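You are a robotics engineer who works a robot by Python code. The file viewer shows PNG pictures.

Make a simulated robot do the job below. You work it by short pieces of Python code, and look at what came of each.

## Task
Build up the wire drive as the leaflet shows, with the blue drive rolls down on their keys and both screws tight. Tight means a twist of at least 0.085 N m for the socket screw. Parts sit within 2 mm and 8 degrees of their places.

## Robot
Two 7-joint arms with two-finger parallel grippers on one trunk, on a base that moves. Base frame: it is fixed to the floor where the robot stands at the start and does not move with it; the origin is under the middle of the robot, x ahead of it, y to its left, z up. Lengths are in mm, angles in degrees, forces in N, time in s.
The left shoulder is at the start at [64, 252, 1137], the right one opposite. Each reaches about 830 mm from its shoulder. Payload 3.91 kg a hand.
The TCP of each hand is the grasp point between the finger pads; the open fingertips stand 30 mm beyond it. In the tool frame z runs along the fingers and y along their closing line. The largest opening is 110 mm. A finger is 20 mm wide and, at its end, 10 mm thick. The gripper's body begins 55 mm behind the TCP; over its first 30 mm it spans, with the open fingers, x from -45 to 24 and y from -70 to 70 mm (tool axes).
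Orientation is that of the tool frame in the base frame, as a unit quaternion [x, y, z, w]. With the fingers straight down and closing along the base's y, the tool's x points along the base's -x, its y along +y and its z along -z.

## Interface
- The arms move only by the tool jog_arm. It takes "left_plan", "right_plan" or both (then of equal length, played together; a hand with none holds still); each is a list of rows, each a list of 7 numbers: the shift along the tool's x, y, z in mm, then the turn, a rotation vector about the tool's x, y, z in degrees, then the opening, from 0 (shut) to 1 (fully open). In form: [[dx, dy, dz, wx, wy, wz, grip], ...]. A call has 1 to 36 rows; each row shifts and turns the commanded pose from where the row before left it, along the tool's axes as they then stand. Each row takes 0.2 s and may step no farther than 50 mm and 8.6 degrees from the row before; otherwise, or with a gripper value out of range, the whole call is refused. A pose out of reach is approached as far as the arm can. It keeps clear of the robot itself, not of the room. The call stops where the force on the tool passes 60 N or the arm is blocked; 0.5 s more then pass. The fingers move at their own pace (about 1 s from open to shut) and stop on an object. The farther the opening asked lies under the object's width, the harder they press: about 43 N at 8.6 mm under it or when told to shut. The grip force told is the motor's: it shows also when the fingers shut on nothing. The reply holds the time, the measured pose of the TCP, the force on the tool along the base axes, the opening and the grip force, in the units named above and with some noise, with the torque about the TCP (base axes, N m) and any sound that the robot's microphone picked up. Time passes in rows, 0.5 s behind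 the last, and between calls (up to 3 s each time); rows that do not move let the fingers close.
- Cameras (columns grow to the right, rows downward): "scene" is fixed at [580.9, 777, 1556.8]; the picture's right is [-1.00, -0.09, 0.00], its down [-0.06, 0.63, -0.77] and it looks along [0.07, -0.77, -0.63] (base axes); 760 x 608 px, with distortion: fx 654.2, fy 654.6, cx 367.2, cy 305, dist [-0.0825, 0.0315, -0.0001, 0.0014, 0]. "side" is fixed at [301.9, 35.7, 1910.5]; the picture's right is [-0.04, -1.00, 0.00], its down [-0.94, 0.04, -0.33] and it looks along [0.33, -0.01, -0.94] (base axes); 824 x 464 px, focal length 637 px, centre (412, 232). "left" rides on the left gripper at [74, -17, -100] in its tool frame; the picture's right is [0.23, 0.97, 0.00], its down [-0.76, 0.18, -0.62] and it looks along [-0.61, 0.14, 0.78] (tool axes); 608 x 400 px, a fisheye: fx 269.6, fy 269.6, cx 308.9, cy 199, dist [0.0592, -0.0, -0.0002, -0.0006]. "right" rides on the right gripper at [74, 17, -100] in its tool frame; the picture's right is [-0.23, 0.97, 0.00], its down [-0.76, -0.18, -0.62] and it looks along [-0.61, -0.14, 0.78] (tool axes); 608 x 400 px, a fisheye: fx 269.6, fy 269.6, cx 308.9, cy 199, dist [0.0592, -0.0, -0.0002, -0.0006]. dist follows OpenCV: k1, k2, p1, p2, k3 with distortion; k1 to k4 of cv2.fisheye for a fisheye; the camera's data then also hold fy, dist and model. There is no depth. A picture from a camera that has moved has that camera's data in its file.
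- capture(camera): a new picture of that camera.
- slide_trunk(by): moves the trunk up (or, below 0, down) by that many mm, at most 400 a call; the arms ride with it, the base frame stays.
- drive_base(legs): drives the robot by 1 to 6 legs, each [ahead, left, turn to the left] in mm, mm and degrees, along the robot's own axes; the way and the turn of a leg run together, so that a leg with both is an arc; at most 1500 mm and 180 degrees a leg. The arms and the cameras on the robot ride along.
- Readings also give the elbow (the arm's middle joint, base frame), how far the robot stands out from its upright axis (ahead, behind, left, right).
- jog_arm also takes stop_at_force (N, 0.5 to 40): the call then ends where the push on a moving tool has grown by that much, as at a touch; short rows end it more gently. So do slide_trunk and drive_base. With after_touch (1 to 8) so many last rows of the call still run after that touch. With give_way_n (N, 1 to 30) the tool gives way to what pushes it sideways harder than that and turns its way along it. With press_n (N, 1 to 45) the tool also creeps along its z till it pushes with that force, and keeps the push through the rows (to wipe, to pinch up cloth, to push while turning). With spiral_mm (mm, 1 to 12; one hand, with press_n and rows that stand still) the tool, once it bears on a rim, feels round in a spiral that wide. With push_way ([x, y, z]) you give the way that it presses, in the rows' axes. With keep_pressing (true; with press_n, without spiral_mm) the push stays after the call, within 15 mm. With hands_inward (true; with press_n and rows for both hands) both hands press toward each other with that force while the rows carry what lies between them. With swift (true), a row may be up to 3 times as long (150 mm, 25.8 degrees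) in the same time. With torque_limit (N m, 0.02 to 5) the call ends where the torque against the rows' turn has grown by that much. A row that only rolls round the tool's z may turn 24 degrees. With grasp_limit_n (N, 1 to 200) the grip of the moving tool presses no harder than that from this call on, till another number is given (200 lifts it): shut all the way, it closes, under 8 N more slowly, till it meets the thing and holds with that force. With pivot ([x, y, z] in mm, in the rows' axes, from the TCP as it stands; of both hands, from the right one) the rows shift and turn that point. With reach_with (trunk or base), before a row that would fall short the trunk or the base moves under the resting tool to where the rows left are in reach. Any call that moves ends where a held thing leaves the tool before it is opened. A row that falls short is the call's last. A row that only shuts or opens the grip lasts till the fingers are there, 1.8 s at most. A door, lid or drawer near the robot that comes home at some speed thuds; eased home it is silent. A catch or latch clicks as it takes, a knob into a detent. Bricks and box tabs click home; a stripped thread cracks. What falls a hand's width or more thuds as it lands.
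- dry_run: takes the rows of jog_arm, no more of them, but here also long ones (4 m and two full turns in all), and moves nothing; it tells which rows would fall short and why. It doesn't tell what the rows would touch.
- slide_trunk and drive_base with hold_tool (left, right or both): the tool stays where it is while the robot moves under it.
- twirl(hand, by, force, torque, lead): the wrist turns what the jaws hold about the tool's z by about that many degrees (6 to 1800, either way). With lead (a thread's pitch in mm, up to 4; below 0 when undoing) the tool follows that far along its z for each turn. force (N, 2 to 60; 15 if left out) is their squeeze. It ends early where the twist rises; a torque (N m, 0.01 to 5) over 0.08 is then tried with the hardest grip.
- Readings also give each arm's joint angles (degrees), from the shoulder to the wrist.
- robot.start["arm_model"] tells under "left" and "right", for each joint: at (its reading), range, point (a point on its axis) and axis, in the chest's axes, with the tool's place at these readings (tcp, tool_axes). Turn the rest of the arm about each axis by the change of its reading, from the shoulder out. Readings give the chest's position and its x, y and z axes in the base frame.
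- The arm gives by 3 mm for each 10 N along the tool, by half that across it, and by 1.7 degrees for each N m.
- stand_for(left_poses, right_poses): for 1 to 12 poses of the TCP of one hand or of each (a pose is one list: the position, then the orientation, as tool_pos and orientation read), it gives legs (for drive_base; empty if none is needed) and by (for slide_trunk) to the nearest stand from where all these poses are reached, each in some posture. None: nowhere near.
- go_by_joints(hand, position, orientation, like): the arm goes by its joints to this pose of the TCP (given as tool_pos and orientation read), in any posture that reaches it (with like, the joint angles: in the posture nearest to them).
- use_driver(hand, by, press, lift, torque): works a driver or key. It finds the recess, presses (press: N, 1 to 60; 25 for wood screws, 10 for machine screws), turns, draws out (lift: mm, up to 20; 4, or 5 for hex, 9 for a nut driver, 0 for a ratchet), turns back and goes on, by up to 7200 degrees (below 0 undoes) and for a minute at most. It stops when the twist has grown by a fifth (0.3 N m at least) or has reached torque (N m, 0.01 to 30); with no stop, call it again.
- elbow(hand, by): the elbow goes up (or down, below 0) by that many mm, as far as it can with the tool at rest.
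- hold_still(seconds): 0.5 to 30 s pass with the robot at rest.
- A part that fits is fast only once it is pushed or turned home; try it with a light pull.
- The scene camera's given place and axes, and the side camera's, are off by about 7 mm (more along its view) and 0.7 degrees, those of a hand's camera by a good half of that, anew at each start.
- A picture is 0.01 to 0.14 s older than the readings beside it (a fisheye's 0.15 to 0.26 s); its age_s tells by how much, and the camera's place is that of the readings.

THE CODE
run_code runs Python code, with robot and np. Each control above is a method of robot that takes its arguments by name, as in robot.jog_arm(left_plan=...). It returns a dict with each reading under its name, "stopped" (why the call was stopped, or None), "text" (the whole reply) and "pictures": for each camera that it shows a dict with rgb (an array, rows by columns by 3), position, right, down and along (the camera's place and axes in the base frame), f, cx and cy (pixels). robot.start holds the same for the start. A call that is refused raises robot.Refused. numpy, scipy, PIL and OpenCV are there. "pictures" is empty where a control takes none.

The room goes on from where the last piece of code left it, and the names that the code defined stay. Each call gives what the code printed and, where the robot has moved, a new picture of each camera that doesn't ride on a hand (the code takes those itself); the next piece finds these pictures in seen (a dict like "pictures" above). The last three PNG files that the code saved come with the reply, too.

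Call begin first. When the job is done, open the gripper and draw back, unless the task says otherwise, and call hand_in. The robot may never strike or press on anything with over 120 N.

Request:
begin()

```text
The code runs in /workdir/runs/start0.
time: 0.0
left_tool_pos: [385.1, 197.6, 1206.5]
left_orientation: [0.0, 1.0, -0.001, 0.001]
left_force: [-0.7, 0.8, 0.0]
left_moment: [0.05, -0.01, -0.01]
left_opening: 109.9
left_grip_force: 0.0
left_joint angles: [140.6, 42.8, -70.6, 110.0, 121.4, -115.2, 77.5]
left_elbow: [298.2, 456.9, 1253.3]
right_tool_pos: [399.8, -163.0, 1216.7]
right_orientation: [0.0, 1.0, 0.0, 0.001]
right_force: [0.2, -0.5, 0.4]
right_moment: [-0.04, 0.01, 0.02]
right_opening: 110.0
right_grip_force: 0.0
right_joint angles: [141.1, 35.9, -71.1, 104.2, -60.1, 115.2, -101.5]
right_elbow: [324.8, -424.6, 1264.2]
trunk travel left (down, up): [-400.0, 114.0]
robot x, y, heading: [-2.6, -1.7, -0.0]
stands out: [445.0, 291.0, 530.0, 497.0]
chest position: [45.5, 0.7, 1145.1]
chest axes: [[0.8926, 0.0, -0.4508], [0.0, 1.0, 0.0], [0.4508, 0.0, 0.8926]]
at 0 s; pictures: scene, side
```

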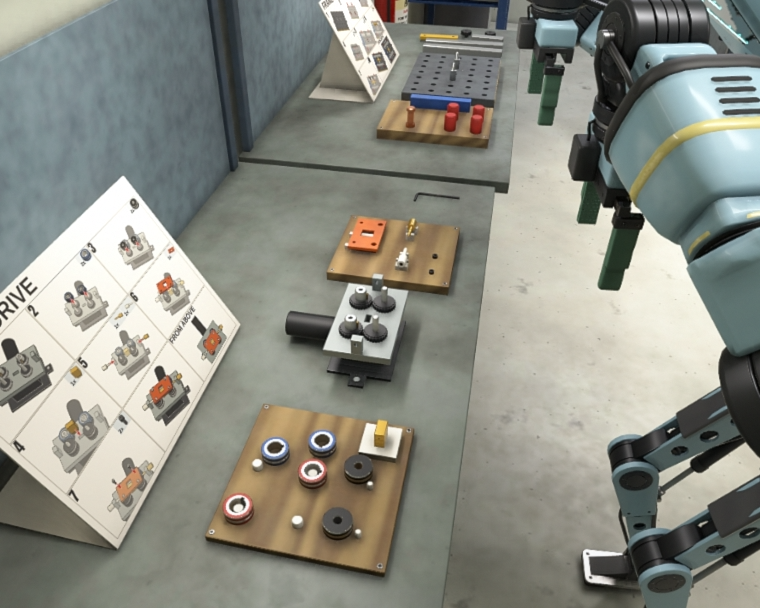

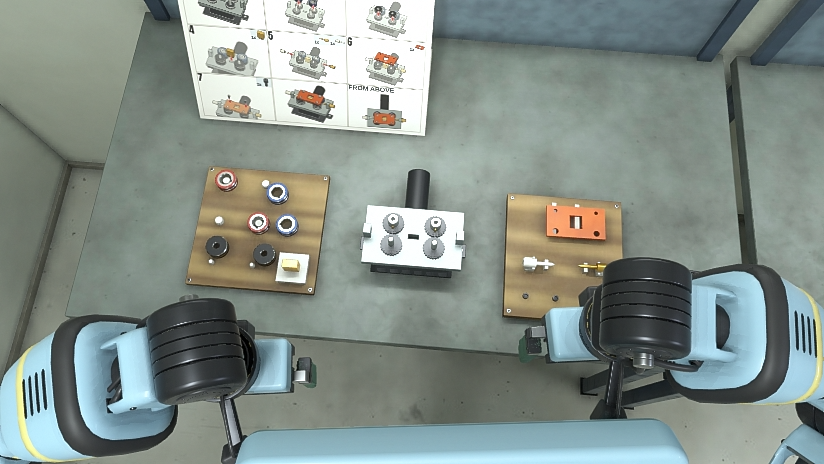

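```python
import numpy as np, cv2, json
from PIL import Image
print(robot.start.keys())
print(robot.start['arm_model'])
for k,v in robot.start['pictures'].items():
    print(k,{a:b for a,b in v.items() if a!='rgb'})
r=robot.capture(camera='left'); print(r['text']); 
L=r['pictures']['left']; print({a:b for a,b in L.items() if a!='rgb'})
R_=robot.capture(camera='right')['pictures']['right']
Image.fromarray(np.vstack([L['rgb'],R_['rgb']])).save('hands.png')
def crop(p,x0,y0,x1,y1,s,name):
    im=Image.fromarray(p['rgb'] if isinstance(p,dict) else p).crop((x0,y0,x1,y1)).resize((int((x1-x0)*s),int((y1-y0)*s)),Image.LANCZOS); im.save(name); return im
crop(robot.start['pictures']['side'],170,0,650,330,2.6,'side.png')
crop(robot.start['pictures']['scene'],0,160,480,600,2.4,'scene.png')
```

```text
dict_keys(['stopped', 'text', 'time', 'left_tool_pos', 'left_orientation', 'left_force', 'left_moment', 'left_opening', 'left_grip_force', 'left_joint angles', 'left_elbow', 'right_tool_pos', 'right_orientation', 'right_force', 'right_moment', 'right_opening', 'right_grip_force', 'right_joint angles', 'right_elbow', 'trunk travel left (down, up)', 'robot x, y, heading', 'stands out', 'chest position', 'chest axes', 'pictures', 'arm_model'])
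{'left': {'at': [140.57, 42.81, -70.64, 110.04, 121.38, -115.17, 77.51], 'range': [[-66.0, 170.0], [-23.0, 147.0], [-147.0, 147.0], [2.0, 144.0], [-164.0, 164.0], [-115.0, 115.0], [-172.0, 172.0]], 'point': [[20.0, 182.0, 0.0], [20.0, 252.0, 0.0], [66.5, 319.8, 56.6], [179.6, 457.4, 209.8], [192.5, 382.6, 279.1], [188.8, 198.1, 377.0], [213.6, 198.1, 327.9]], 'axis': [[0.0, -1.0, 0.0], [-0.7724, 0.0, 0.6351], [-0.4659, -0.6796, -0.5666], [0.8718, -0.2432, -0.4252], [0.0177, 0.8831, -0.4688], [-0.8719, -0.2159, -0.4396], [-0.4505, 0.0015, 0.8928]], 'slides': [False, False, False, False, False, False, False], 'tcp': [274.4, 197.9, 207.4], 'tool_axes': [[-0.8928, 0.0004, -0.4505], [0.001, 1.0, -0.0011], [0.4505, -0.0015, -0.8928]]}, 'right': {'at': [141.08, 35.93, -71.13, 104.25, -60.08, 115.16, -101.47], 'range': [[-66.0, 170.0], [-23.0, 147.0], [-147.0, 147.0], [2.0, 144.0], [-164.0, 164.0], [-115.0, 115.0], [-172.0, 172.0]], 'point': [[20.0, -182.0, 0.0], [20.0, -252.0, 0.0], [70.8, -310.6, 62.9], [192.2, -424.3, 228.7], [204.7, -348.5, 297.0], [198.2, -163.2, 393.2], [223.0, -163.2, 344.1]], 'axis': [[0.0, -1.0, 0.0], [0.778, 0.0, -0.6282], [0.5087, -0.5868, 0.63], [-0.8554, -0.2619, 0.4468], [-0.031, 0.8871, 0.4606], [-0.8748, 0.1989, -0.4418], [0.4508, -0.0001, -0.8926]], 'slides': [False, False, False, False, False, False, False], 'tcp': [283.9, -163.2, 223.6], 'tool_axes': [[-0.8926, 0.0, -0.4508], [0.0001, 1.0, -0.0001], [0.4508, -0.0001, -0.8926]]}}
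scene {'position': array([ 580.9,  777. , 1556.8]), 'right': array([-0.9961, -0.0878,  0.    ]), 'down': array([-0.0555,  0.6296, -0.7749]), 'along': array([ 0.068 , -0.7719, -0.6321]), 'f': 654.2, 'cx': 367.2, 'cy': 305.0, 'fy': 654.6, 'dist': array([-0.0825,  0.0315, -0.0001,  0.0014,  0.    ]), 'model': 'radial', 'age_s': 0.043}
right {'position': array([ 325.8, -145.1, 1316.9]), 'right': array([2.271e-01, 9.738e-01, 7.000e-04]), 'down': array([ 0.7615, -0.178 ,  0.6232]), 'along': array([ 0.6071, -0.141 , -0.782 ]), 'f': 269.6, 'cx': 308.9, 'cy': 199.0, 'fy': 269.6, 'dist': array([ 0.0592, -0.    , -0.0002, -0.0006]), 'model': 'fisheye', 'age_s': 0.175}
left {'position': array([ 310.7,  181.3, 1306.7]), 'right': array([-0.2259,  0.9741, -0.001 ]), 'down': array([0.7623, 0.1775, 0.6223]), 'along': array([ 0.6065,  0.1398, -0.7827]), 'f': 269.6, 'cx': 308.9, 'cy': 199.0, 'fy': 269.6, 'dist': array([ 0.0592, -0.    , -0.0002, -0.0006]), 'model': 'fisheye', 'age_s': 0.222}
side {'position': array([ 301.9,   35.7, 1910.5]), 'right': array([-0.041 , -0.9992,  0.    ]), 'down': array([-0.9435,  0.0387, -0.3291]), 'along': array([ 0.3288, -0.0135, -0.9443]), 'f': 637.4, 'cx': 412.0, 'cy': 232.0, 'age_s': 0.024}
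taken
{'position': array([ 310.7,  181.3, 1306.7]), 'right': array([-0.2259,  0.9741, -0.001 ]), 'down': array([0.7623, 0.1775, 0.6223]), 'along': array([ 0.6065,  0.1398, -0.7827]), 'f': 269.6, 'cx': 308.9, 'cy': 199.0, 'fy': 269.6, 'dist': array([ 0.0592, -0.    , -0.0002, -0.0006]), 'model': 'fisheye', 'age_s': 0.222}
at 0 s; pictures: hands.png, side.png, scene.png
```

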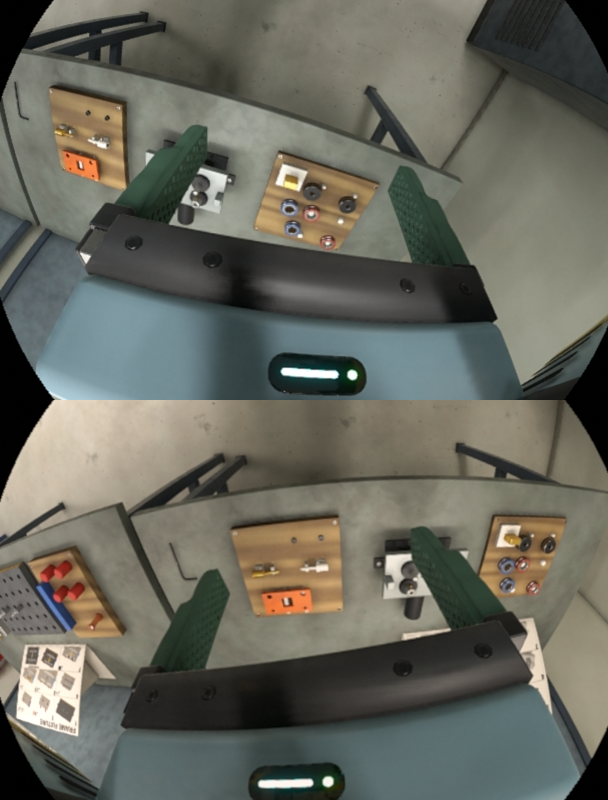

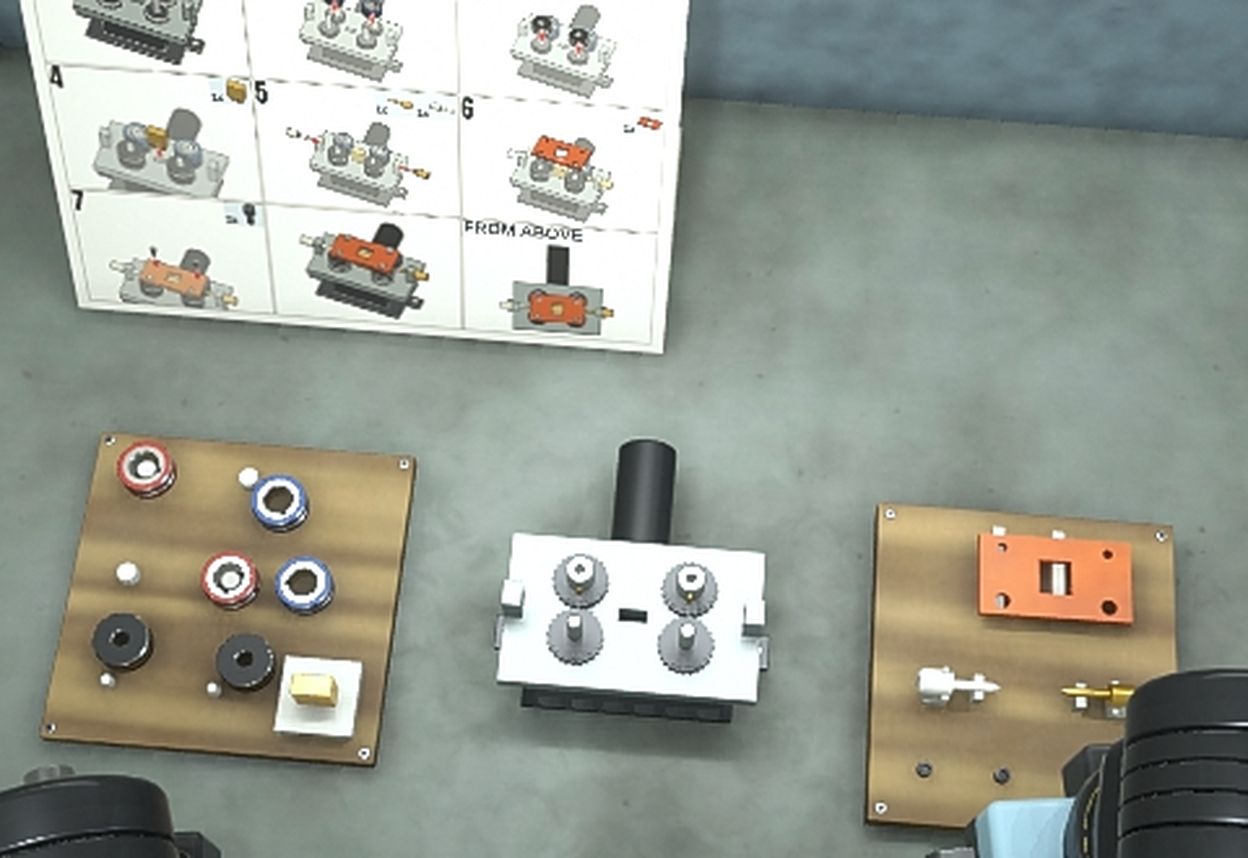

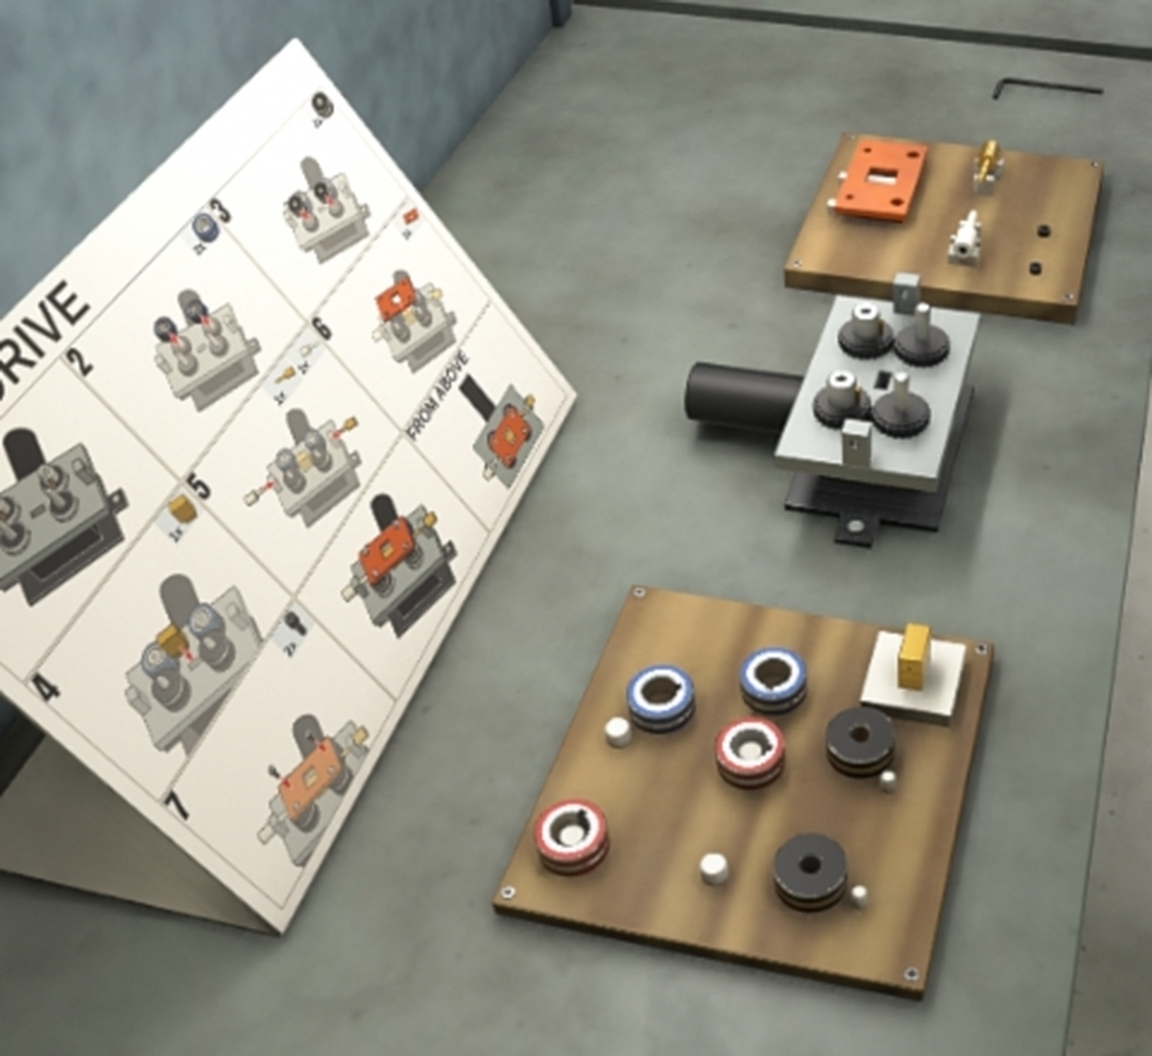

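```python
from scipy.spatial.transform import Rotation as Rot, Slerp
from scipy.optimize import least_squares
import time, pickle
np.set_printoptions(precision=2, suppress=True, linewidth=160)
def ray(p,u,v):
    fx=p['f']; fy=p.get('fy',fx); K=np.array([[fx,0,p['cx']],[0,fy,p['cy']],[0,0,1.]])
    m=p.get('model')
    pt=np.array([[[u,v]]],float)
    if m=='fisheye':
        x=(u-p['cx'])/fx; y=(v-p['cy'])/fy; td=np.hypot(x,y); k=p['dist']; t=td
        for i in range(20):
            f=t*(1+k[0]*t**2+k[1]*t**4+k[2]*t**6+k[3]*t**8)-td
            t-=f/(1+3*k[0]*t**2+5*k[1]*t**4+7*k[2]*t**6+9*k[3]*t**8)
        s=np.sin(t)/max(td,1e-9); c=np.array([x*s,y*s,np.cos(t)])
    elif m=='radial':
        q=cv2.undistortPoints(pt,K,np.array(p['dist'],float))[0,0]; c=np.array([q[0],q[1],1])
    else:
        c=np.array([(u-p['cx'])/fx,(v-p['cy'])/fy,1])
    d=c[0]*p['right']+c[1]*p['down']+c[2]*p['along']
    return np.array(p['position'],float), d/np.linalg.norm(d)
def proj(p,X):
    X=np.asarray(X,float); sh=X.shape[:-1]; X=X.reshape(-1,3)-p['position']
    c=np.stack([X@p['right'],X@p['down'],X@p['along']],1)
    fx=p['f']; fy=p.get('fy',fx); m=p.get('model')
    if m=='fisheye':
        r=np.hypot(c[:,0],c[:,1]); t=np.arctan2(r,c[:,2]); k=p['dist']
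        td=t*(1+k[0]*t**2+k[1]*t**4+k[2]*t**6+k[3]*t**8)
        x=c[:,0]*td/np.maximum(r,1e-9); y=c[:,1]*td/np.maximum(r,1e-9)
    else:
        x=c[:,0]/c[:,2]; y=c[:,1]/c[:,2]
        if m=='radial':
            k1,k2,p1,p2,k3=p['dist']; r2=x*x+y*y; s=1+k1*r2+k2*r2**2+k3*r2**3
            x,y=x*s+2*p1*x*y+p2*(r2+2*x*x), y*s+p1*(r2+2*y*y)+2*p2*x*y
    return np.stack([x*fx+p['cx'],y*fy+p['cy']],1).reshape(sh+(2,))
def onz(p,u,v,z):
    o,d=ray(p,u,v); return o+d*(z-o[2])/d[2]
def tri(obs):
    A=np.zeros((3,3)); b=np.zeros(3); rs=[ray(*o) for o in obs]
    for o,d in rs:
        M=np.eye(3)-np.outer(d,d); A+=M; b+=M@o
    X=np.linalg.solve(A,b)
    return X,[round(float(np.linalg.norm(np.cross(X-o,d))),2) for o,d in rs]
S0=robot.start['pictures']['scene']; D0=robot.start['pictures']['side']
sc=lambda x,y:(S0,x/2.4,160+y/2.4)
sd=lambda x,y:(D0,170+x/2.6,y/2.6)
for n,a,b in [('brdL far-left',sc(508,891),sd(110,440)),('brdL near-left',sc(911,973),sd(50,728)),('brdL far right',sc(639,592),sd(404,463)),('brdL near right',sc(981,649),sd(364,753)),
 ('blue1',sc(660,690),sd(279,500)),('blue2',sc(773,671),sd(303,582)),('black1',sc(809,864),sd(120,637)),('black2',sc(859,734),sd(244,658)),('guide',sc(915,640),sd(313,685)),
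 ('shaftL',sc(842,380),sd(579,569)),('shaftR',sc(865,311),sd(690,580)),('pinL',sc(901,376),sd(574,620)),('pinR',sc(923,307),sd(687,628)),('slot',sc(882,379),sd(632,614)),
 ('plate nl',sc(937,478),sd(498,683)),('plate fl',sc(777,457),sd(513,534)),('plate nr',sc(980,313),sd(758,703)),
 ('cover',sc(882,177),sd(1055,577)),('screw1',sc(1035,267),sd(924,769)),('screw2',sc(1043,229),sd(1002,775)),('brdR nl',sc(1068,296),sd(880,807)),('brdR fl',sc(797,263),sd(890,514)),
 ('leaf bl',sc(280,932),sd(80,307)),('leaf br',sc(577,396),sd(663,352))]:
    print(n,*tri([a,b]))
```

```text
brdL far-left [799.98 373.74 868.03] [1.19, 1.19]
brdL near-left [597.5  399.18 868.51] [3.06, 3.06]
brdL far right [775.89 171.31 865.07] [1.39, 1.39]
brdL near right [573.07 196.12 864.38] [2.59, 2.59]
blue1 [745.57 253.27 880.24] [1.68, 1.68]
blue2 [686.08 235.46 881.09] [2.0, 2.0]
black1 [652.   353.56 882.46] [1.81, 1.81]
black2 [635.23 272.61 880.47] [2.09, 2.09]
guide [609.24 223.48 900.76] [2.4, 2.4]
shaftL [667.27  52.01 935.35] [1.73, 1.73]
shaftR [658.67 -17.54 934.68] [3.04, 3.04]
pinL [630.72  55.9  944.46] [1.93, 1.93]
pinR [622.37 -13.26 944.48] [1.62, 1.62]
slot [645.17  19.48 910.05] [2.2, 2.2]
plate nl [604.1  105.49 908.57] [3.06, 3.06]
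plate fl [702.92  94.69 908.23] [1.28, 1.28]
plate nr [584.88 -57.5  907.11] [3.19, 3.19]
cover [ 670.12 -262.46  878.55] [2.0, 2.0]
screw1 [ 546.97 -164.74  869.58] [3.15, 3.15]
screw2 [ 541.24 -214.52  869.4 ] [3.37, 3.37]
brdR nl [ 523.19 -134.39  867.63] [2.55, 2.55]
brdR fl [ 724.66 -159.57  865.99] [2.01, 2.01]
leaf bl [908.31 403.85 861.48] [0.88, 0.88]
leaf br [859.19 -11.35 853.47] [0.61, 0.61]
at 0 s; pictures: none, as the robot has not moved
```

```python
ST={'r':robot.start}
GR={'left':1.0,'right':1.0}
def upd(r):
    if 'left_tool_pos' in r: ST['r']=r
    return r
def pose(h,r=None):
    r=r or ST['r']; return np.array(r[h+'_tool_pos'],float), Rot.from_quat(r[h+'_orientation'])
def Rdown(yaw=0,tilt=0,roll=0):
    # yaw about base z; tilt>0: fingers point ahead (away from the camera side)
    return Rot.from_euler('z',yaw,degrees=True)*Rot.from_euler('y',-tilt,degrees=True)*Rot.from_euler('x',roll,degrees=True)*Rot.from_quat([0,1,0,0])
def rows_between(p0,R0,p1,R1,g,step=30,astep=7,n=None):
    d=np.linalg.norm(p1-p0); a=np.degrees((R0.inv()*R1).magnitude())
    n=n or max(1,int(np.ceil(max(d/step,a/astep))))
    rv=(R0.inv()*R1).as_rotvec()/n; rows=[]; Rc=R0
    for i in range(n):
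        rows.append([*map(float,Rc.inv().apply((p1-p0)/n)),*map(float,np.degrees(rv)),float(g)]); Rc=Rc*Rot.from_rotvec(rv)
    return rows
def brief(h,r=None):
    r=r or ST['r']; p,R=pose(h,r)
    e=(R*Rot.from_quat([0,1,0,0]).inv()).as_euler('ZYX',degrees=True)
    snd=[l for l in r['text'].split('\n') if 'sound' in l.lower() or 'heard' in l.lower()]
    print(h,'t',r.get('time'),'p',p,'yaw/tilt/roll',e*[1,-1,1],'F',r[h+'_force'],'M',r[h+'_moment'],'open',r[h+'_opening'],'gf',r[h+'_grip_force'],'stop',r['stopped'],snd)
def jog(h,rows,**kw):
    r=upd(robot.jog_arm(**{h+'_plan':rows},**kw)); GR[h]=rows[-1][6]; return r
def move(h,p1,R1=None,g=None,step=30,astep=7,q=False,**kw):
    p0,R0=pose(h); R1=R0 if R1 is None else R1; g=GR[h] if g is None else g
    rows=rows_between(p0,R0,np.array(p1,float),R1,g,step,astep)
    for i in range(0,len(rows),36):
        r=jog(h,rows[i:i+36],**kw)
        if r['stopped']: break
    if not q: brief(h)
    return r
def dry(h,ps):
    p0,R0=pose(h); rows=[]
    for p1,R1 in ps:
        rows+=rows_between(p0,R0,np.array(p1,float),R1,GR[h],50,8.5); p0,R0=np.array(p1,float),R1
    r=robot.dry_run(**{h+'_plan':rows[:36]}); print(len(rows),r['text'])
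def cap(c):
    p=robot.capture(camera=c)['pictures'][c]
    if c in('left','right'):
        p['tcp']=pose(c); p['hand']=c
    return p
def save(p,name,s=2): return crop(p,0,0,p['rgb'].shape[1],p['rgb'].shape[0],s,name)
bl=np.array([908.3,403.9,857]); br=np.array([859.2,-11.4,857])
e=(br-bl)/np.linalg.norm(br-bl)
o,d=ray(*sc(295,38)); t=((br-o)@e)/(d@e); print('top right',o+t*d, (o+t*d-br), np.linalg.norm(o+t*d-br))
dry('left',[([750,250,1100],Rdown(0,30))])
dry('left',[([750,250,1100],Rdown(0,0)),([750,250,880],Rdown(0,0))])
dry('right',[([660,20,1100],Rdown(0,0)),([660,20,920],Rdown(0,0))])
print(robot.stand_for(left_poses=[[750,250,880,0,1,0,0],[650,355,880,0,1,0,0],[660,-20,930,0,1,0,0],[660,-20,1030,0,1,0,0]],right_poses=[[670,-260,880,0,1,0,0],[540,-160,880,0,1,0,0],[660,55,1050,0,1,0,0]])['text'])
```

```text
top right [1006.84  -28.85 1112.4 ] [147.64 -17.45 255.4 ] 295.5192094735355
8 every row is in reach
13 left hand would fall short: row 7, 8 (row 7: the arm is stretched; short by 20.0 mm and 0.0 degrees; no clear posture reaches the last pose from here; it does with the base 100.0 mm ahead and 0.0 to the left; it does with the tool turned by [0.0, -30.0, 0.0] degrees about the base axes; with reach_with the robot looks for a place from which the rows are in reach)
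11 right hand would fall short: row 7 (row 7: the arm would meet the robot's body; short by 42.0 mm and 0.0 degrees; no clear posture reaches the last pose from here; it does with the base 100.0 mm ahead and 0.0 to the left; it does with the tool turned by [21.0, -21.0, 0.0] degrees about the base axes; with reach_with the robot looks for a place from which the rows are in reach)
legs: [[225.0, 0.0, 0.0]]
by: 0.0
at 0 s; pictures: scene, side
```

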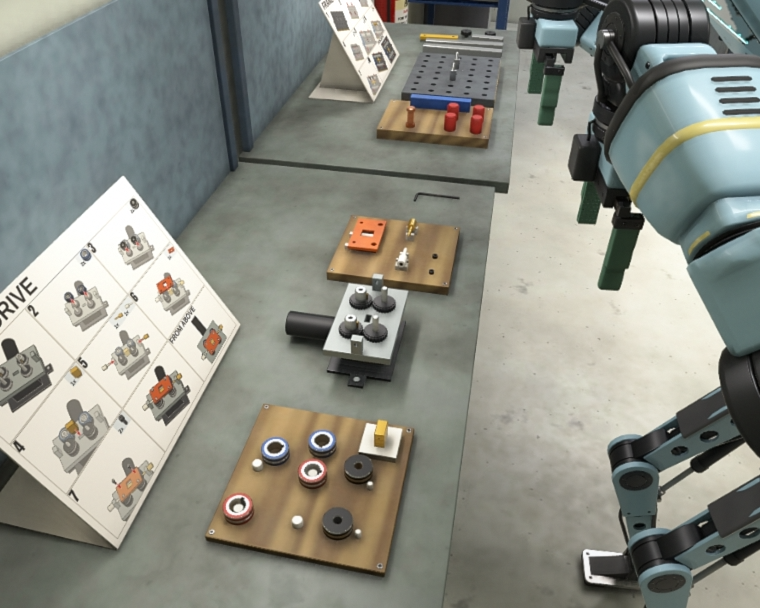

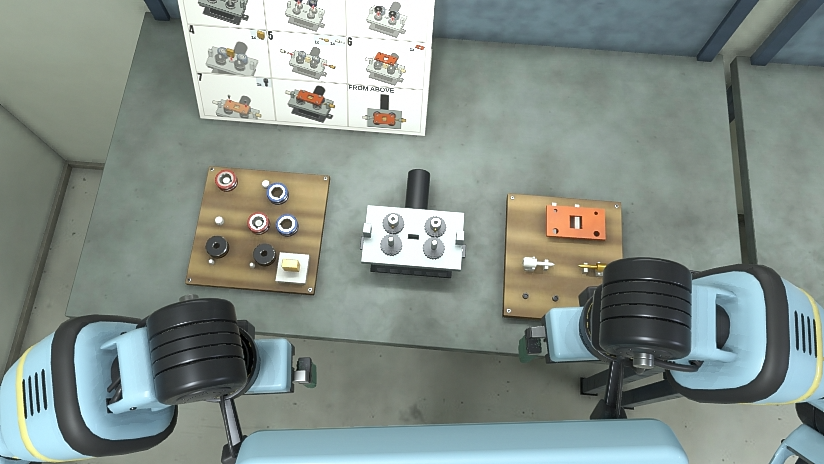

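```python
for uv in [(70,317),(300,337),(515,353)]: print(onz(D0,*uv,850))
for uv in [(494,192),(444,600)]: print(onz(S0,*uv,850))
print('toe',onz(S0,583,570,20),'chest front',onz(D0,450,420,1300))
o,d=ray(S0,608,460); print('knee',o+d*(100-o[1])/d[1])
r=upd(robot.drive_base(legs=[[190,0,0]])); print(r['text'])
```

```text
[543.34 602.11 850.  ]
[493.69 214.61 850.  ]
[ 452.6  -140.86  850.  ]
[ 415.74 -498.62  850.  ]
[526.46 423.48 850.  ]
toe [113.17 -96.63  20.  ] chest front [ 330.08   -0.45 1300.  ]
knee [252.56 100.   709.09]
time: 2.1
left_tool_pos: [574.8, 195.5, 1207.4]
left_orientation: [0.002, 1.0, 0.0, -0.001]
left_force: [0.1, -0.3, 0.9]
left_moment: [-0.03, 0.03, 0.02]
left_opening: 109.9
left_grip_force: 0.0
left_joint angles: [140.6, 42.8, -70.6, 110.0, 121.4, -115.2, 77.5]
left_elbow: [492.8, 456.5, 1250.8]
right_tool_pos: [588.4, -164.4, 1217.2]
right_orientation: [0.002, 1.0, 0.001, -0.001]
right_force: [-0.7, -0.5, 0.4]
right_moment: [-0.01, -0.02, -0.02]
right_opening: 110.0
right_grip_force: 0.0
right_joint angles: [141.1, 35.9, -71.1, 104.2, -60.1, 115.2, -101.5]
right_elbow: [507.3, -426.0, 1263.9]
trunk travel left (down, up): [-400.0, 114.0]
robot x, y, heading: [190.2, 2.5, -0.1]
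stands out: [444.0, 291.0, 530.0, 497.0]
chest position: [234.9, -0.3, 1146.1]
chest axes: [[0.8928, -0.0037, -0.4503], [0.0042, 1.0, 0.0], [0.4503, -0.0019, 0.8929]]
at 2 s; pictures: scene, side
```

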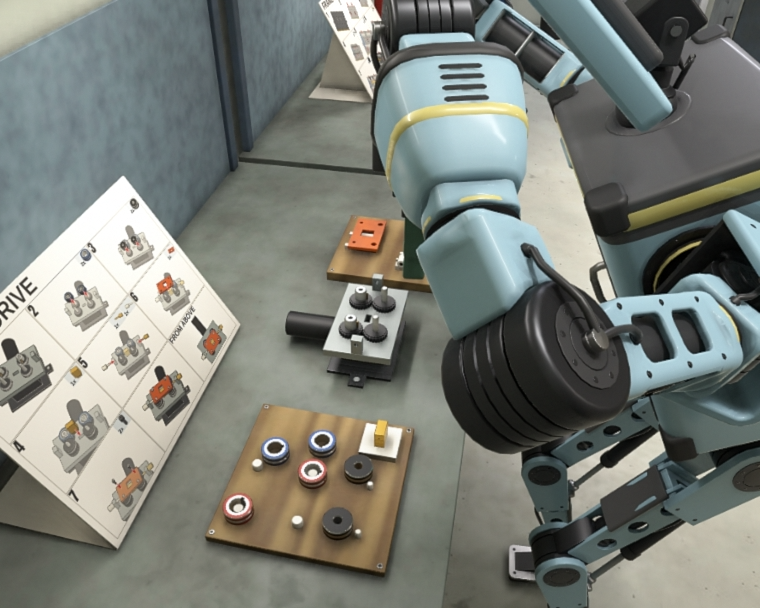

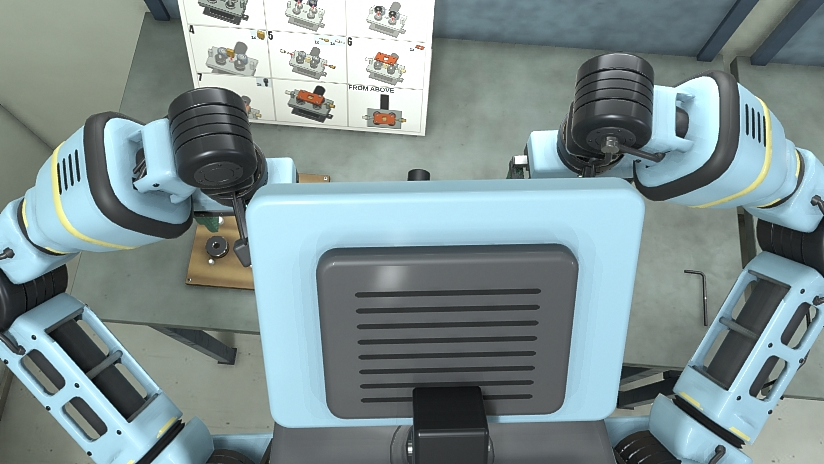

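```python
up=np.array([147.64,-17.45,255.4]); up/=np.linalg.norm(up); nrm=np.cross(e,up); print(nrm)
CAM={'left':np.array([74,-17,-100.]),'right':np.array([74,17,-100.])}
def rect(p,O,ex,ey,w,h,s):
    a,b=np.meshgrid(np.arange(int(w*s))/s,np.arange(int(h*s))/s)
    X=O+a[...,None]*ex+b[...,None]*ey
    uv=proj(p,X).astype(np.float32)
    return cv2.remap(p['rgb'],uv[...,0],uv[...,1],cv2.INTER_CUBIC)
def leafpose(a,b,dist):
    T=bl+e*a+up*b; R=Rdown(-6.7,37)
    c=T+nrm*dist
    return c-R.apply(CAM['left'])-np.array([0,20,0]),R
p,R=leafpose(210,160,260); print(p)
dry('left',[(p,R)])
move('left',p,R)
P=cap('left'); save(P,'a.png')
Image.fromarray(rect(P,bl+up*300,e,-up,420,300,3)).save('b.png')
```

```text
[-0.86  0.1   0.5 ]
[ 860.88  195.25 1090.75]
7 every row is in reach
left t 4.8 p [ 862.   194.7 1091.9] yaw/tilt/roll [-6.8  36.92 -0.27] F [0.4, -0.4, -0.5] M [0.02, -0.02, 0.03] open 109.9 gf 0.1 stop None []
at 5 s; pictures: scene, side, a.png, b.png
```

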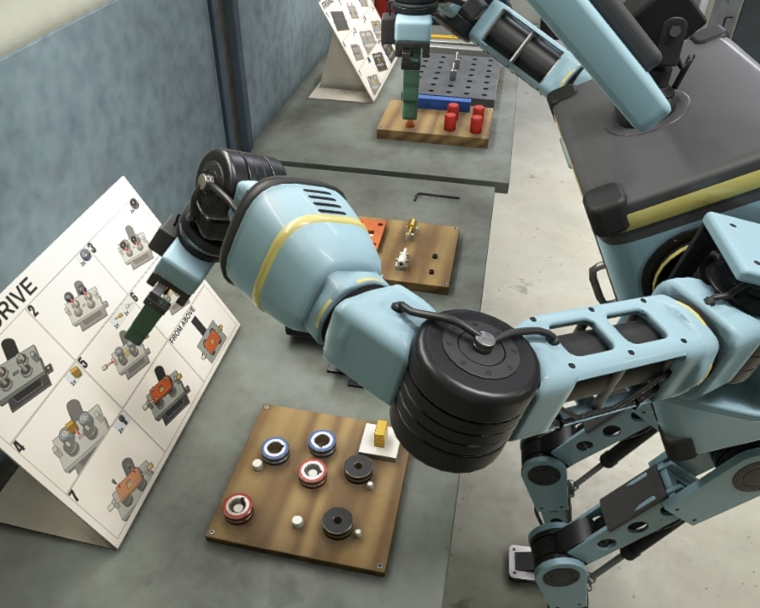

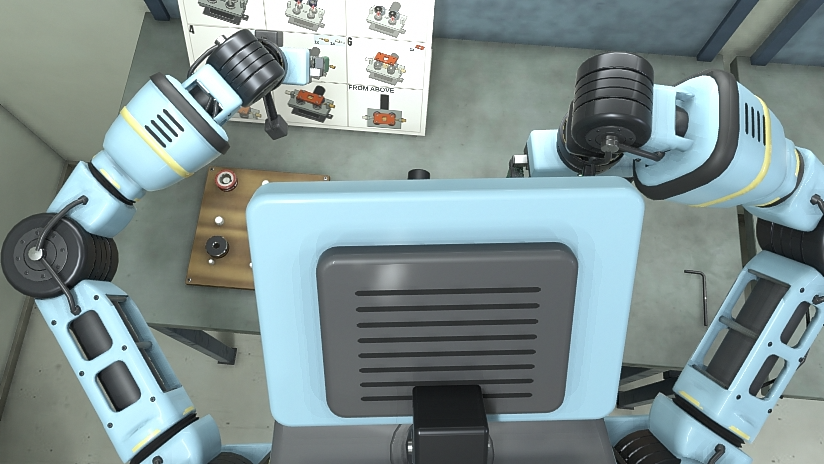

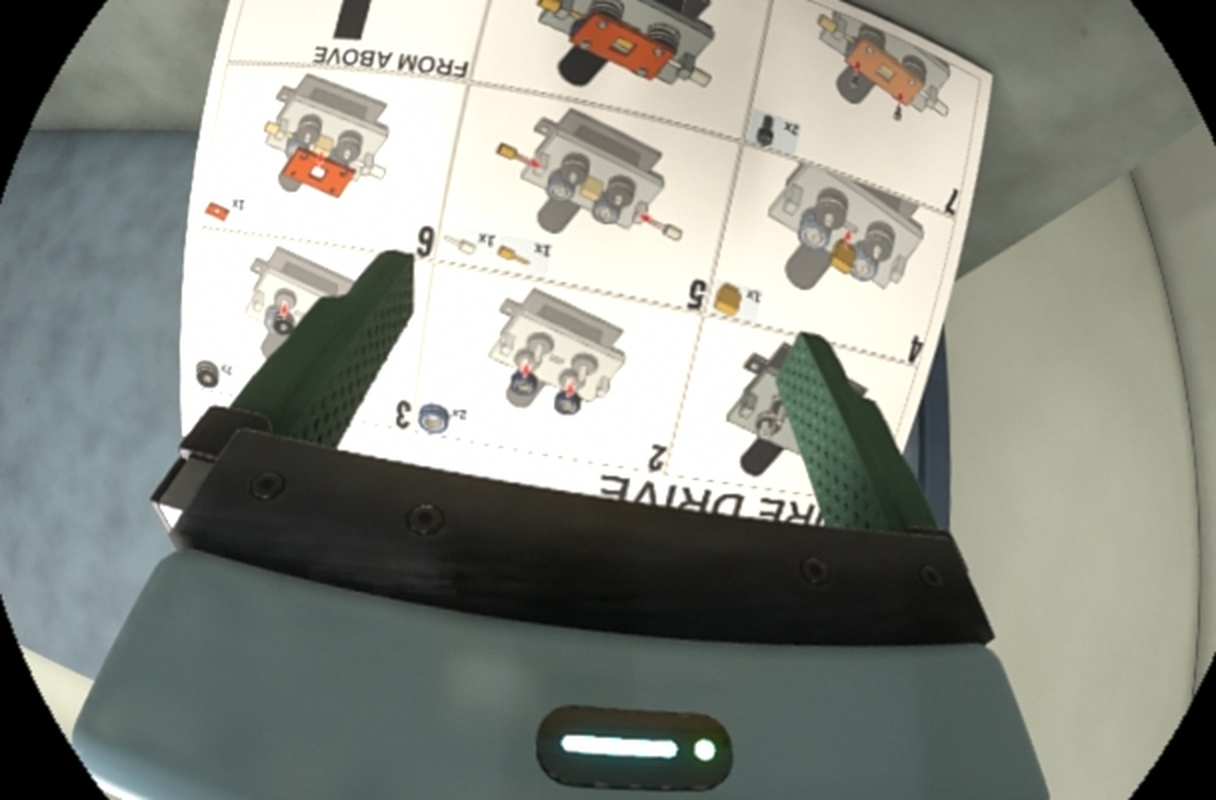

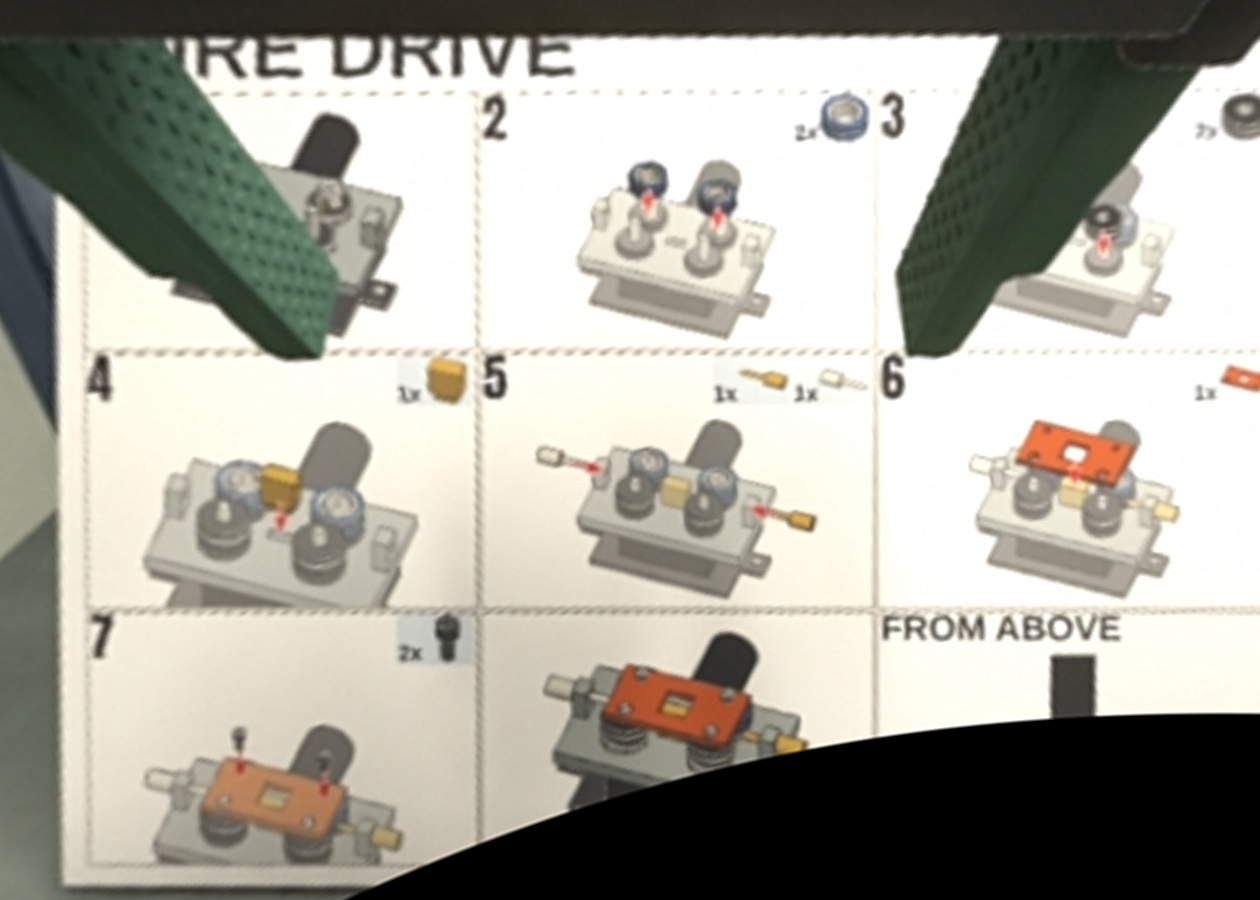

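```python
def capavg(c,n=3):
    ps=[cap(c) for i in range(n)]
    p=dict(ps[-1]); p['rgb']=np.mean([q['rgb'].astype(float) for q in ps],0).round().astype(np.uint8); return p
LV={}
ims=[]
for b,order in [(222,[90,220,350]),(137,[350,220,90]),(62,[90,220,350])]:
    row={}
    for a in order:
        p,R=leafpose(a,b,205); p=p+np.array([0,5,0])
        r=move('left',p,R,q=True); 
        if r['stopped']: print(r['text'])
        upd(robot.hold_still(seconds=0.5))
        P=capavg('left'); LV[a,b]=P
        bb={222:226,137:140,62:54}[b]
        row[a]=rect(P,bl+e*(a+5-70)+up*(bb+48),e,-up,140,96,4)
    ims.append(np.hstack([row[a] for a in (90,220,350)]))
Image.fromarray(np.vstack(ims)).save('a.png'); brief('left')
```

```text
left t 21.3 p [841.2  61.3 979.9] yaw/tilt/roll [-6.77 37.27 -0.02] F [-0.6, -0.4, 0.4] M [0.02, -0.02, 0.0] open 109.9 gf 0.0 stop None []
at 21 s; pictures: scene, side, a.png
```

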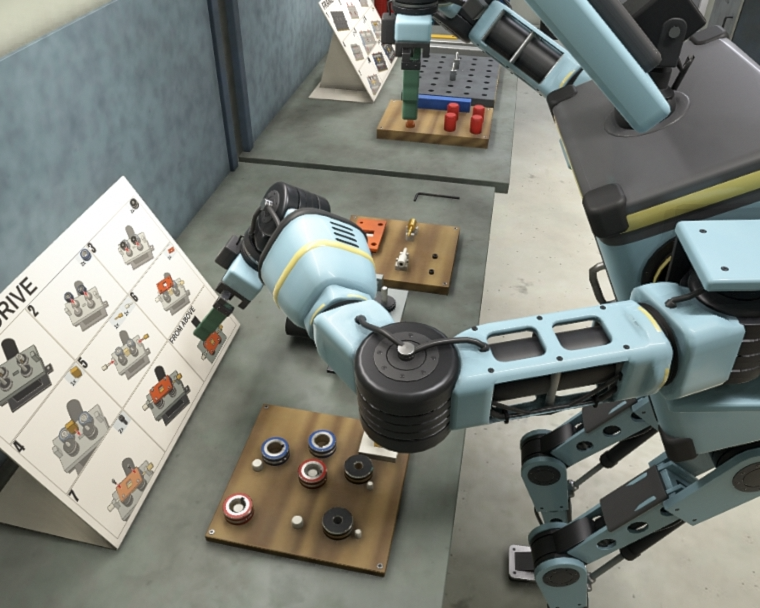

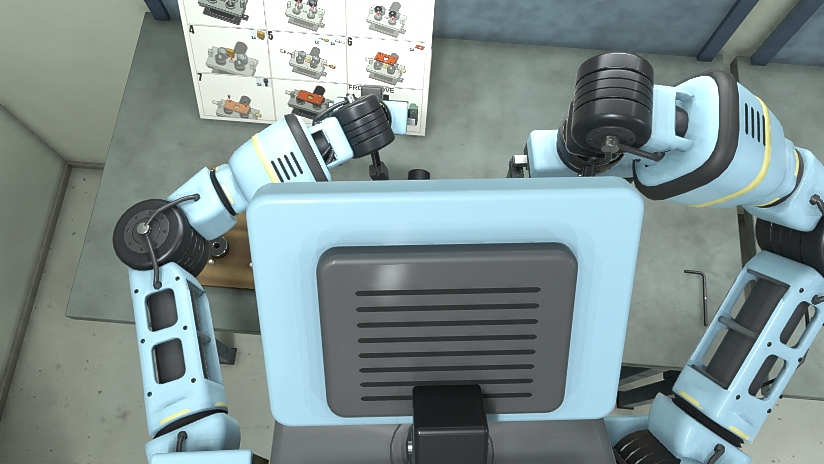

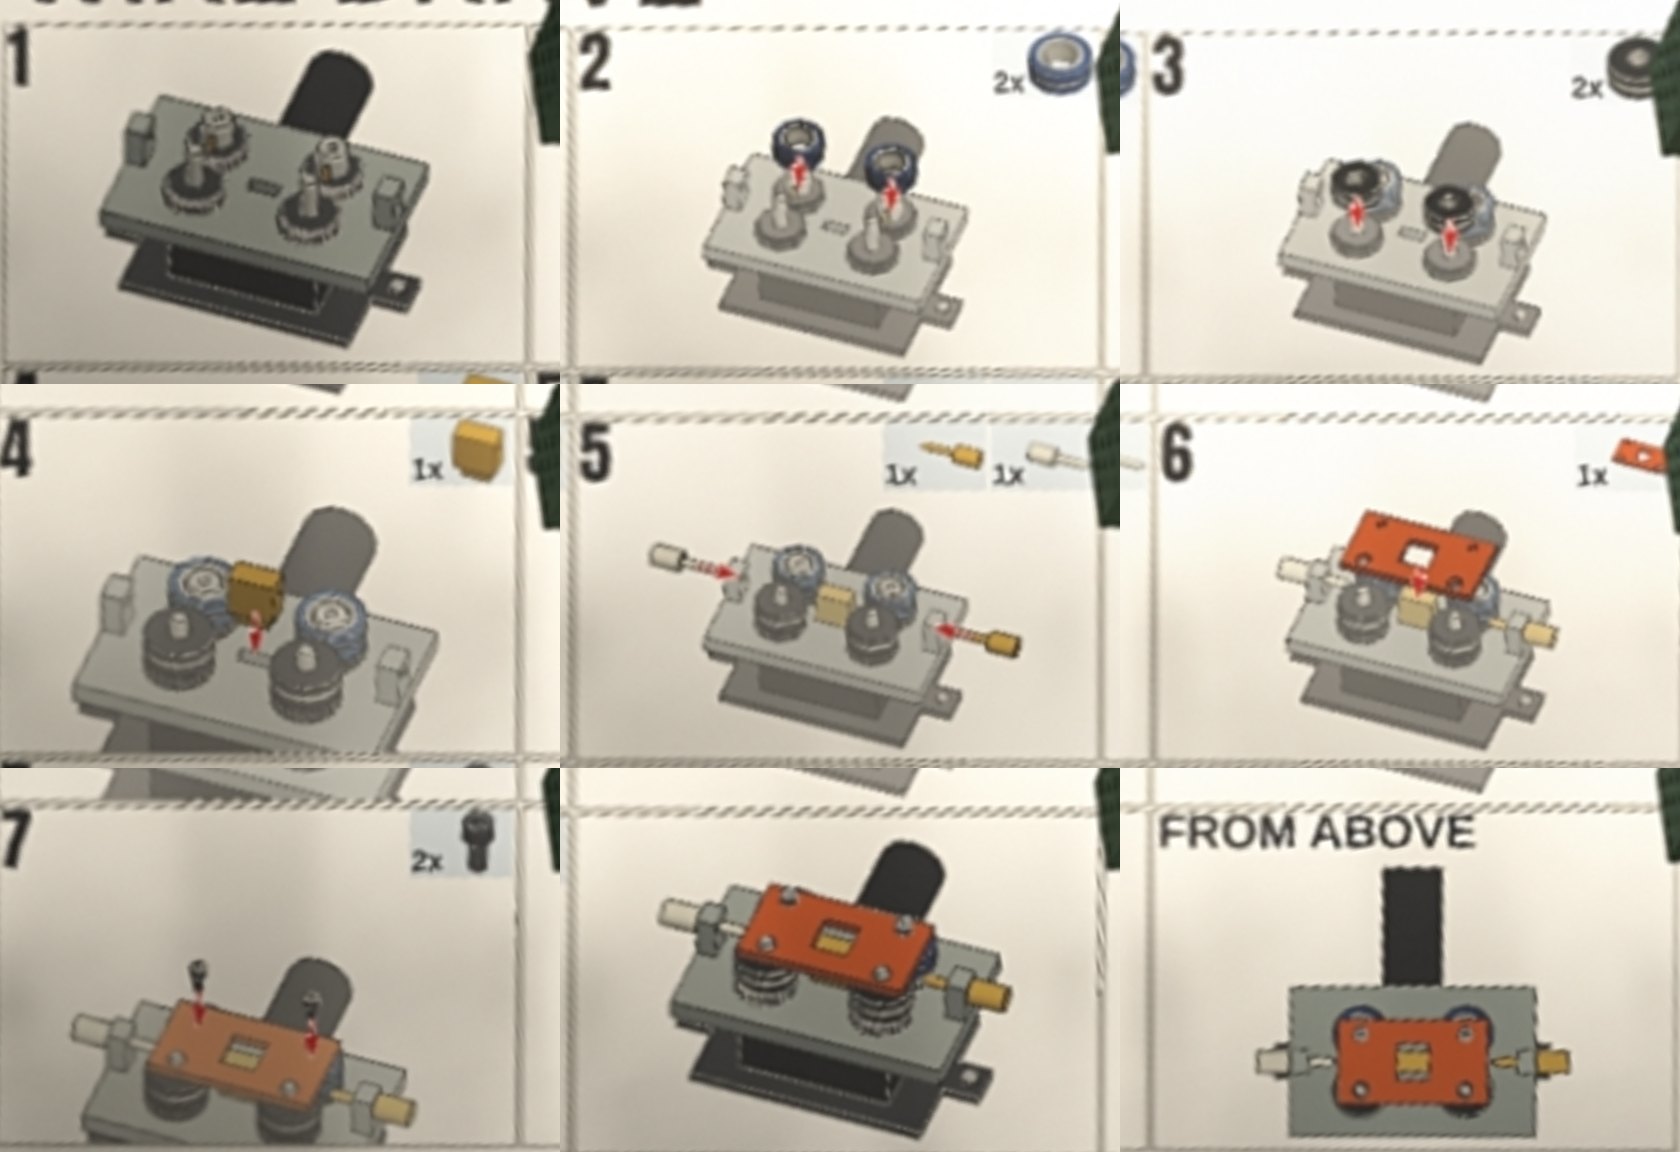

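```python
VIEWS=[]
def look(h,p,R,n=3,g=None,**kw):
    r=move(h,p,R,g=g,q=True,**kw)
    if r['stopped']: print(r['text'])
    return snap(h,n)
def snap(h,n=3):
    upd(robot.hold_still(seconds=0.6))
    ps=[cap(h) for i in range(n)]
    p=dict(ps[-1]); p['rgb']=np.mean([q['rgb'].astype(float) for q in ps],0).round().astype(np.uint8)
    p['raw']=[{k:q[k] for k in('position','right','down','along')} for q in ps]
    for k in('position','right','down','along'): p[k]=np.mean([q[k] for q in ps],0)
    p['id']=len(VIEWS); VIEWS.append(p); return p
move('left',[780,61,1060],Rdown(-6.7,20))
P=look('left',[670,20,1010],Rdown(-6.7,0)); brief('left'); print(P['raw']); save(P,'a.png',2.5)
print(ST['r']['text'])
def top(p,c,z,w,h,s,yaw=0):
    # picture from above: up = +x, right = -y
    R=Rot.from_euler('z',yaw,degrees=True); ex=R.apply([0,-1,0]); ey=R.apply([-1,0,0])
    return rect(p,np.array([c[0],c[1],z])-ex*w/2-ey*h/2,ex,ey,w,h,s)
P2=look('left',[690,280,960],Rdown(-6.7,0)); brief('left'); save(P2,'b.png',2.5)
```

```text
left t 22.4 p [ 777.7   59.7 1059.2] yaw/tilt/roll [-6.76 19.96  0.02] F [-0.3, -0.7, -0.4] M [0.01, 0.06, -0.02] open 109.9 gf 0.0 stop None []
left t 24.5 p [ 672.6   19.9 1009.2] yaw/tilt/roll [-6.77 -0.    0.  ] F [0.1, 0.5, 0.0] M [0.0, -0.01, 0.0] open 109.9 gf 0.1 stop None []
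[{'position': array([ 597.1,   12.9, 1109.6]), 'right': array([-0.11,  0.99, -0.  ]), 'down': array([0.78, 0.09, 0.62]), 'along': array([ 0.62,  0.07, -0.78])}, {'position': array([ 597.1,   12.9, 1109.6]), 'right': array([-0.11,  0.99, -0.  ]), 'down': array([0.78, 0.09, 0.62]), 'along': array([ 0.62,  0.07, -0.78])}, {'position': array([ 597.1,   12.9, 1109.6]), 'right': array([-0.11,  0.99, -0.  ]), 'down': array([0.78, 0.09, 0.62]), 'along': array([ 0.62,  0.07, -0.78])}]
time: 24.5
left_tool_pos: [672.6, 19.9, 1009.2]
left_orientation: [0.059, 0.998, 0.0, 0.0]
left_force: [0.1, 0.5, 0.0]
left_mean force: [0.08, -0.02, 0.06]
left_moment: [0.0, -0.01, 0.0]
left_opening: 109.9
left_grip_force: 0.1
left_joint angles: [117.5, 15.6, -80.1, 93.9, 91.4, -99.9, 72.1]
left_elbow: [582.0, 308.5, 1145.2]
right_tool_pos: [588.5, -166.0, 1217.1]
right_orientation: [0.002, 1.0, 0.001, -0.001]
right_force: [0.6, -0.4, -0.2]
right_mean force: [-0.31, -0.12, -0.11]
right_moment: [-0.01, 0.0, -0.04]
right_opening: 110.0
right_grip_force: 0.0
right_joint angles: [141.0, 35.9, -71.0, 104.2, -60.1, 115.2, -101.4]
right_elbow: [507.7, -424.2, 1263.9]
trunk travel left (down, up): [-400.0, 114.0]
robot x, y, heading: [190.4, 2.4, -0.1]
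stands out: [528.0, 291.0, 376.0, 497.0]
chest position: [234.6, 0.5, 1145.1]
chest axes: [[0.8925, -0.0037, -0.451], [0.0042, 1.0, 0.0], [0.451, -0.0019, 0.8925]]
left t 27.3 p [687.1 281.2 958.6] yaw/tilt/roll [-6.65  0.01 -0.11] F [0.6, 0.0, 0.1] M [0.06, 0.02, -0.03] open 109.9 gf 0.1 stop None []
at 27 s; pictures: scene, side, a.png, b.png
```

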